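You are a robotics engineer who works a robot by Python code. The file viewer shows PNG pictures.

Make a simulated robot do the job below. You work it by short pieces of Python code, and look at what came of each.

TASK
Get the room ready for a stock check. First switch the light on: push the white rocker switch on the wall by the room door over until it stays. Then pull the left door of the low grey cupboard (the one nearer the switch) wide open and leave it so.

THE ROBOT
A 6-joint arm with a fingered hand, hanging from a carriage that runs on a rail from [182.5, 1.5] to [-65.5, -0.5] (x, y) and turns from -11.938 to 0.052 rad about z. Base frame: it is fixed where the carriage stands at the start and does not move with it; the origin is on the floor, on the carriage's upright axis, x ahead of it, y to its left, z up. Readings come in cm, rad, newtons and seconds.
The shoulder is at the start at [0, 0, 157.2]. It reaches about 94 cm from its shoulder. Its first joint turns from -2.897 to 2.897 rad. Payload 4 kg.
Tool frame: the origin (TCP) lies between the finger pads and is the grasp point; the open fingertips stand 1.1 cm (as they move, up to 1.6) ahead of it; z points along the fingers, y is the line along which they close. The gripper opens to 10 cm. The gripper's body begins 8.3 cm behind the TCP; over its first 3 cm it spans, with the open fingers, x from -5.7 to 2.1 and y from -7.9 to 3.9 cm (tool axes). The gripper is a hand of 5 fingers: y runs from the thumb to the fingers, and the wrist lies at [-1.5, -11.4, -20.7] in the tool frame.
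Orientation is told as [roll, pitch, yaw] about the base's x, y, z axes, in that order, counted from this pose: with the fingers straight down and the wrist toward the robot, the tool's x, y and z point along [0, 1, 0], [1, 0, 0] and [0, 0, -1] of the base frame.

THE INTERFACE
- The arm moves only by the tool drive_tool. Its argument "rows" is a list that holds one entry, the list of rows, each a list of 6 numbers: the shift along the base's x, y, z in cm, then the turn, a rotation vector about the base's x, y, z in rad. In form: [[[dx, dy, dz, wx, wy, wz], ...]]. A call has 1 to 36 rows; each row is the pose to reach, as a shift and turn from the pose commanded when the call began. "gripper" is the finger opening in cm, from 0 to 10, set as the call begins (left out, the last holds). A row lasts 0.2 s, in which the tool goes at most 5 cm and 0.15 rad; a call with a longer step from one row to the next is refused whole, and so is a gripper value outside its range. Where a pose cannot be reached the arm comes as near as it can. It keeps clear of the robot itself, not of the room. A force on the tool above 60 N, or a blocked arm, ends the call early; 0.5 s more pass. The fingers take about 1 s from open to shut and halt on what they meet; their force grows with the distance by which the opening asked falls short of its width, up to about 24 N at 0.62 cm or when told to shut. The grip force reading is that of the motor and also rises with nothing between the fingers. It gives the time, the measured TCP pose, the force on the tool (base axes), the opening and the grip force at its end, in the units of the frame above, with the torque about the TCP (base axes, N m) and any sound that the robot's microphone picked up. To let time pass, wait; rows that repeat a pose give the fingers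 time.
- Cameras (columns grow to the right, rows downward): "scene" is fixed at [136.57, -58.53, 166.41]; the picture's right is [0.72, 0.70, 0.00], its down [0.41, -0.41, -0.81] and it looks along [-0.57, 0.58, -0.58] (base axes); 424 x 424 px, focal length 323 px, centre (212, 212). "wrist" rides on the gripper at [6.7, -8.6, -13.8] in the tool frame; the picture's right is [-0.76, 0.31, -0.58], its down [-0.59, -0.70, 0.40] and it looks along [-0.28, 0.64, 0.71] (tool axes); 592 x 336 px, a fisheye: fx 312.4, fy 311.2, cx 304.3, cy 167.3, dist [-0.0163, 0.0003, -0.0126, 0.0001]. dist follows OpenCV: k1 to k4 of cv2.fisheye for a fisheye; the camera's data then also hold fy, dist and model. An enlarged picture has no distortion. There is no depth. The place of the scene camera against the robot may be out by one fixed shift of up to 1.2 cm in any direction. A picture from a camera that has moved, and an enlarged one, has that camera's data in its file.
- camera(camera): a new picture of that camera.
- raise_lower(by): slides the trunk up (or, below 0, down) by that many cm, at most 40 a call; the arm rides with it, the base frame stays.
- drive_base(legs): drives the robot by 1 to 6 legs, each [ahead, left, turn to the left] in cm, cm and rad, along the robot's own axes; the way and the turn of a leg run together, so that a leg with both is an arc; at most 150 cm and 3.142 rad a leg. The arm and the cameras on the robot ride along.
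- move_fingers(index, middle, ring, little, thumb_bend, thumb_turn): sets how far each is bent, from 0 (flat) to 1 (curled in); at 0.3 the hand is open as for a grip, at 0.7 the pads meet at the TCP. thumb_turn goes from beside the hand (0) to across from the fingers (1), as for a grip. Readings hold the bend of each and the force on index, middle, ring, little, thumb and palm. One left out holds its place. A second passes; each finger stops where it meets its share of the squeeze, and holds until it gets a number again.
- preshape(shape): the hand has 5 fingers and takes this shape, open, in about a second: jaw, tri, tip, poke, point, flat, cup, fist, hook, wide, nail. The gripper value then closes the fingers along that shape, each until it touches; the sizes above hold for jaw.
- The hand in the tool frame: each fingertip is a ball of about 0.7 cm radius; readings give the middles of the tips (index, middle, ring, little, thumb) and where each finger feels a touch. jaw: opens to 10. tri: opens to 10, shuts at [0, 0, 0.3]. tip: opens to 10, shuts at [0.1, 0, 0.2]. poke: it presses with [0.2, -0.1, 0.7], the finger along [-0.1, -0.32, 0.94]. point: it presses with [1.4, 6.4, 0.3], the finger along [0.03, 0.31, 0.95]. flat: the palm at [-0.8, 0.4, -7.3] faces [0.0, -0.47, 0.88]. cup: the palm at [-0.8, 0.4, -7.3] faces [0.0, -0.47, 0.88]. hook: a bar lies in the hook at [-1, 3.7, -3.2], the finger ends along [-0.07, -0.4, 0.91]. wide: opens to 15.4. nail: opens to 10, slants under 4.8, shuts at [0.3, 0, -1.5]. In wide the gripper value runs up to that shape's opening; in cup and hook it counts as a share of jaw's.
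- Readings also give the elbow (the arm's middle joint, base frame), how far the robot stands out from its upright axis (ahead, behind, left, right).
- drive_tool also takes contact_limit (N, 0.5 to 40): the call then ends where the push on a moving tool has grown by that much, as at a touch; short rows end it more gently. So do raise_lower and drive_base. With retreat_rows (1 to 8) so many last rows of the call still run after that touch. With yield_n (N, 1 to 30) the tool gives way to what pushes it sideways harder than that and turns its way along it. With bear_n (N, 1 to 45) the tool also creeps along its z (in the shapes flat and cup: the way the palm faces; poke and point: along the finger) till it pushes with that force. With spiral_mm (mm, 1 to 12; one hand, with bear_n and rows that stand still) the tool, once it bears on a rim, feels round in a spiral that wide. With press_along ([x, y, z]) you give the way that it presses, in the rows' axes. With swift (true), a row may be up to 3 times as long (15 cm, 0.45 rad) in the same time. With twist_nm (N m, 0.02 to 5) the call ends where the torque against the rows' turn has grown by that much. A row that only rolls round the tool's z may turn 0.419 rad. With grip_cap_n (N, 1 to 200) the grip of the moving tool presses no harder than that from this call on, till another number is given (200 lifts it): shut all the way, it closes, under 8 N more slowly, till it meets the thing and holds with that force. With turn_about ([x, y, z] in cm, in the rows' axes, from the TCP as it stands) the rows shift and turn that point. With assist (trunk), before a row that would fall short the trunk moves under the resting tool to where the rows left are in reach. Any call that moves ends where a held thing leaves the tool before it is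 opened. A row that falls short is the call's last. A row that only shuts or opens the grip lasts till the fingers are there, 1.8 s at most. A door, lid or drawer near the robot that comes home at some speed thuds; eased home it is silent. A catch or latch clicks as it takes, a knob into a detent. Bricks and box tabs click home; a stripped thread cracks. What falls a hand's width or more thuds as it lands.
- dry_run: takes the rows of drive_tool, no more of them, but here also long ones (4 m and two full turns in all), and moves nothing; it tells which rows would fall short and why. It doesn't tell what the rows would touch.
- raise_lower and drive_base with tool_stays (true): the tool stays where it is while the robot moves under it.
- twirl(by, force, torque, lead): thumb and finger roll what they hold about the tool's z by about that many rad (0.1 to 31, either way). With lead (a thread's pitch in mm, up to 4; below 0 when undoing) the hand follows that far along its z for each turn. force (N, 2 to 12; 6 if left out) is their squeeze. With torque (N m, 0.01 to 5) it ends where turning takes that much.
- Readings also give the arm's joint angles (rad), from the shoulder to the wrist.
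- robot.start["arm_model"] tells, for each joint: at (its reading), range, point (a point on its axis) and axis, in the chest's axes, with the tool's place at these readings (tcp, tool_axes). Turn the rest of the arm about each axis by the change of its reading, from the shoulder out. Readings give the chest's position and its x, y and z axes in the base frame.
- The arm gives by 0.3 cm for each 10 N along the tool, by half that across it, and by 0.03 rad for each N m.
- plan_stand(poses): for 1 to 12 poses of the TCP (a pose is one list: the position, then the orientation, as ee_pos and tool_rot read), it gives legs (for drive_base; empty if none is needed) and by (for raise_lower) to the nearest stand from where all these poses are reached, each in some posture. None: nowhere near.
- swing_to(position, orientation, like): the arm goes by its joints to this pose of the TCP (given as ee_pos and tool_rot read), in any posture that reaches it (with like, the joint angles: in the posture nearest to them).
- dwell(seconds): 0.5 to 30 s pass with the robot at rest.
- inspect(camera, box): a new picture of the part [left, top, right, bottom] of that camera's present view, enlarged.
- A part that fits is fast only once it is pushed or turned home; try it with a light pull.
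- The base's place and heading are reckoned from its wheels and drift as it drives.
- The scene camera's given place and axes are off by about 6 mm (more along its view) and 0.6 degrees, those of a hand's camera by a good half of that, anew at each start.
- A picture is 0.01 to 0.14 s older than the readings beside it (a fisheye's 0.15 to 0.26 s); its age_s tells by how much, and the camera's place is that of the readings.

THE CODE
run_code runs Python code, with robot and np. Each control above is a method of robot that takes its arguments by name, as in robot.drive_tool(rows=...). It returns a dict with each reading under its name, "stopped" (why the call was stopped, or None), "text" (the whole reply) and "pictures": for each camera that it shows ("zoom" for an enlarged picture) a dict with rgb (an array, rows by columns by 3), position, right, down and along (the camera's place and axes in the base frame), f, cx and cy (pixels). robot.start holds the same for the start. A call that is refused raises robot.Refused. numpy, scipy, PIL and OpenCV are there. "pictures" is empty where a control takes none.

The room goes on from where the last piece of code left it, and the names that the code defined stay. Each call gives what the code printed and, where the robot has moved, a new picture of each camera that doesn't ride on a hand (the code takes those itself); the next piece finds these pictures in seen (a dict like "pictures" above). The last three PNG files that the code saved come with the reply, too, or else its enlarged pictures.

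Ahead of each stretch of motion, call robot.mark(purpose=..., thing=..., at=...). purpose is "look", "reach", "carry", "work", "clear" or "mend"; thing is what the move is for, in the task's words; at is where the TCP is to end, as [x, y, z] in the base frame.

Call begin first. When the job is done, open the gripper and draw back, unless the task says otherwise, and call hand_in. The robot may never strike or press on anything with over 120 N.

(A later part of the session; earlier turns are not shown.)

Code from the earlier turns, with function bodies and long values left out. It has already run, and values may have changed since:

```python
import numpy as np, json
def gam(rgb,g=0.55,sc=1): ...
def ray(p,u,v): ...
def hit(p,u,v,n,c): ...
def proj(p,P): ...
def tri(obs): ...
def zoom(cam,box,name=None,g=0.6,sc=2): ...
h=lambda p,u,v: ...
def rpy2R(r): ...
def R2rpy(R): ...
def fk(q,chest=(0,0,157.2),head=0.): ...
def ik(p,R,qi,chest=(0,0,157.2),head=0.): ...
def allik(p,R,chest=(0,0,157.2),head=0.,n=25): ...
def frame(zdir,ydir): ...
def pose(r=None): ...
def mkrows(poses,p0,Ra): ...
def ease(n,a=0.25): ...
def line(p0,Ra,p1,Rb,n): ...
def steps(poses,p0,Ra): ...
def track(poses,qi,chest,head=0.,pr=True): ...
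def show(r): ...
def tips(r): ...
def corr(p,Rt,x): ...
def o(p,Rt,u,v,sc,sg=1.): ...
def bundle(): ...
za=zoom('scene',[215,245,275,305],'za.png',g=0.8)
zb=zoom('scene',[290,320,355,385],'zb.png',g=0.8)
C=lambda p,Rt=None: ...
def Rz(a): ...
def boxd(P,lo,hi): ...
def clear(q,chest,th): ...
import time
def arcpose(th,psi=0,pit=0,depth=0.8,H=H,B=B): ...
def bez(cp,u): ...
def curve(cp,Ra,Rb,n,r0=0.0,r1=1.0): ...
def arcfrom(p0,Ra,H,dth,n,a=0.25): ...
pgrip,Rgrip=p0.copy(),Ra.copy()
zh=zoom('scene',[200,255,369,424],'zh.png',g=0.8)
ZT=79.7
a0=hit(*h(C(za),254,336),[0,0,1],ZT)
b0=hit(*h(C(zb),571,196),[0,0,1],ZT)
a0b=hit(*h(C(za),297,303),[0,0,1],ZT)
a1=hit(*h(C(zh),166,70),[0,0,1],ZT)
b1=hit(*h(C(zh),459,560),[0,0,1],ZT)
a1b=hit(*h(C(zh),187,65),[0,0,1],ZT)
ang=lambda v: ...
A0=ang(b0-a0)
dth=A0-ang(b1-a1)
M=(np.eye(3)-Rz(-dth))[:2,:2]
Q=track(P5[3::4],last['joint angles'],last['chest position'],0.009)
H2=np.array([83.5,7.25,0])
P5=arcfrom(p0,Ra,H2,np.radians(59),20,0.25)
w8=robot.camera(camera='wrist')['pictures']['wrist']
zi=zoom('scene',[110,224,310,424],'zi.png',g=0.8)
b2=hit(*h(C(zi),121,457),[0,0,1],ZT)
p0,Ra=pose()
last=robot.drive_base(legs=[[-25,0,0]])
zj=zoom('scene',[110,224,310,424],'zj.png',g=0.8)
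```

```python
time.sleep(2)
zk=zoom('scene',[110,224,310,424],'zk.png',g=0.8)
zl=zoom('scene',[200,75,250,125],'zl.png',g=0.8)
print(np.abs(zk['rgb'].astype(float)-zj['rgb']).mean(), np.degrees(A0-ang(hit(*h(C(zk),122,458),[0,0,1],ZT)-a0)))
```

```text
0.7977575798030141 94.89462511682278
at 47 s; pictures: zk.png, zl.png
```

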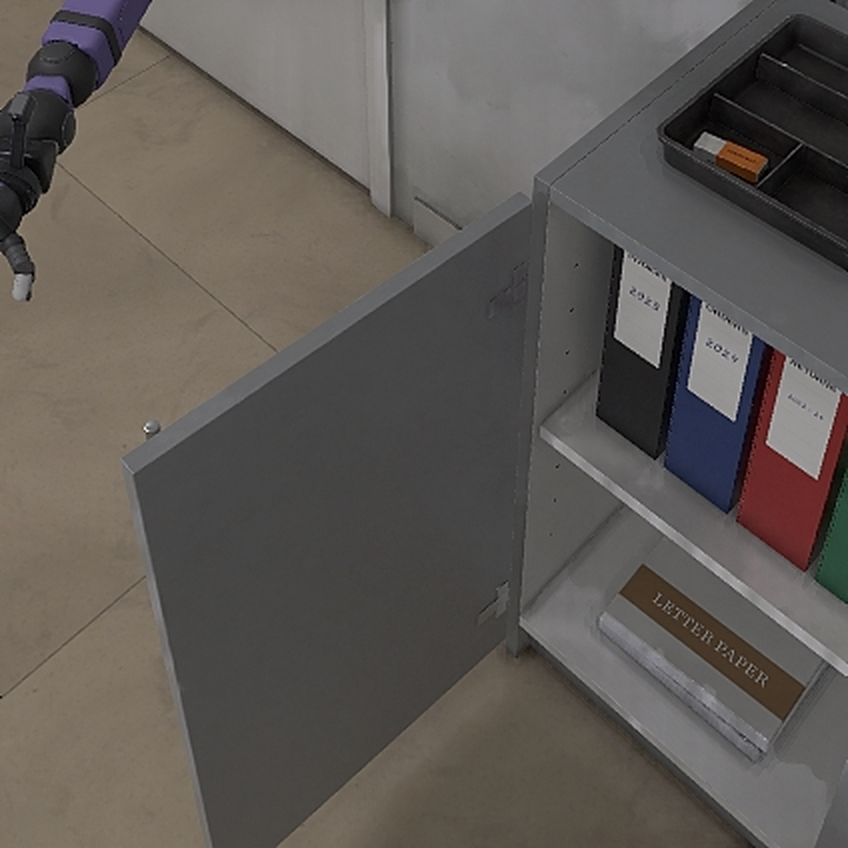

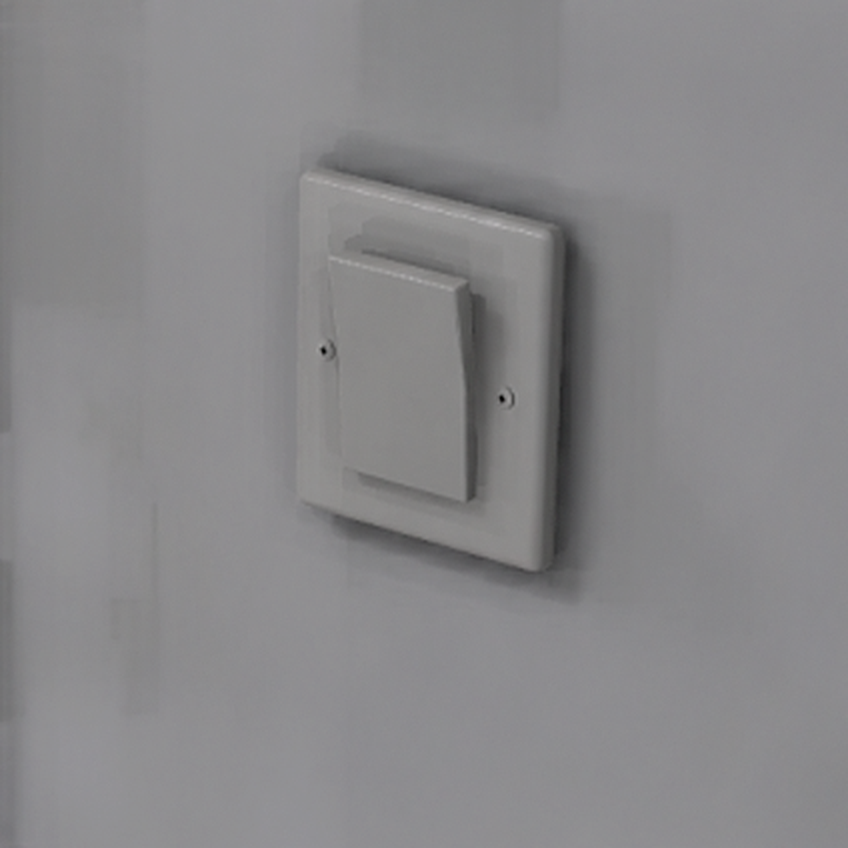

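Request:
hand_in()

```text
Handed in.
```

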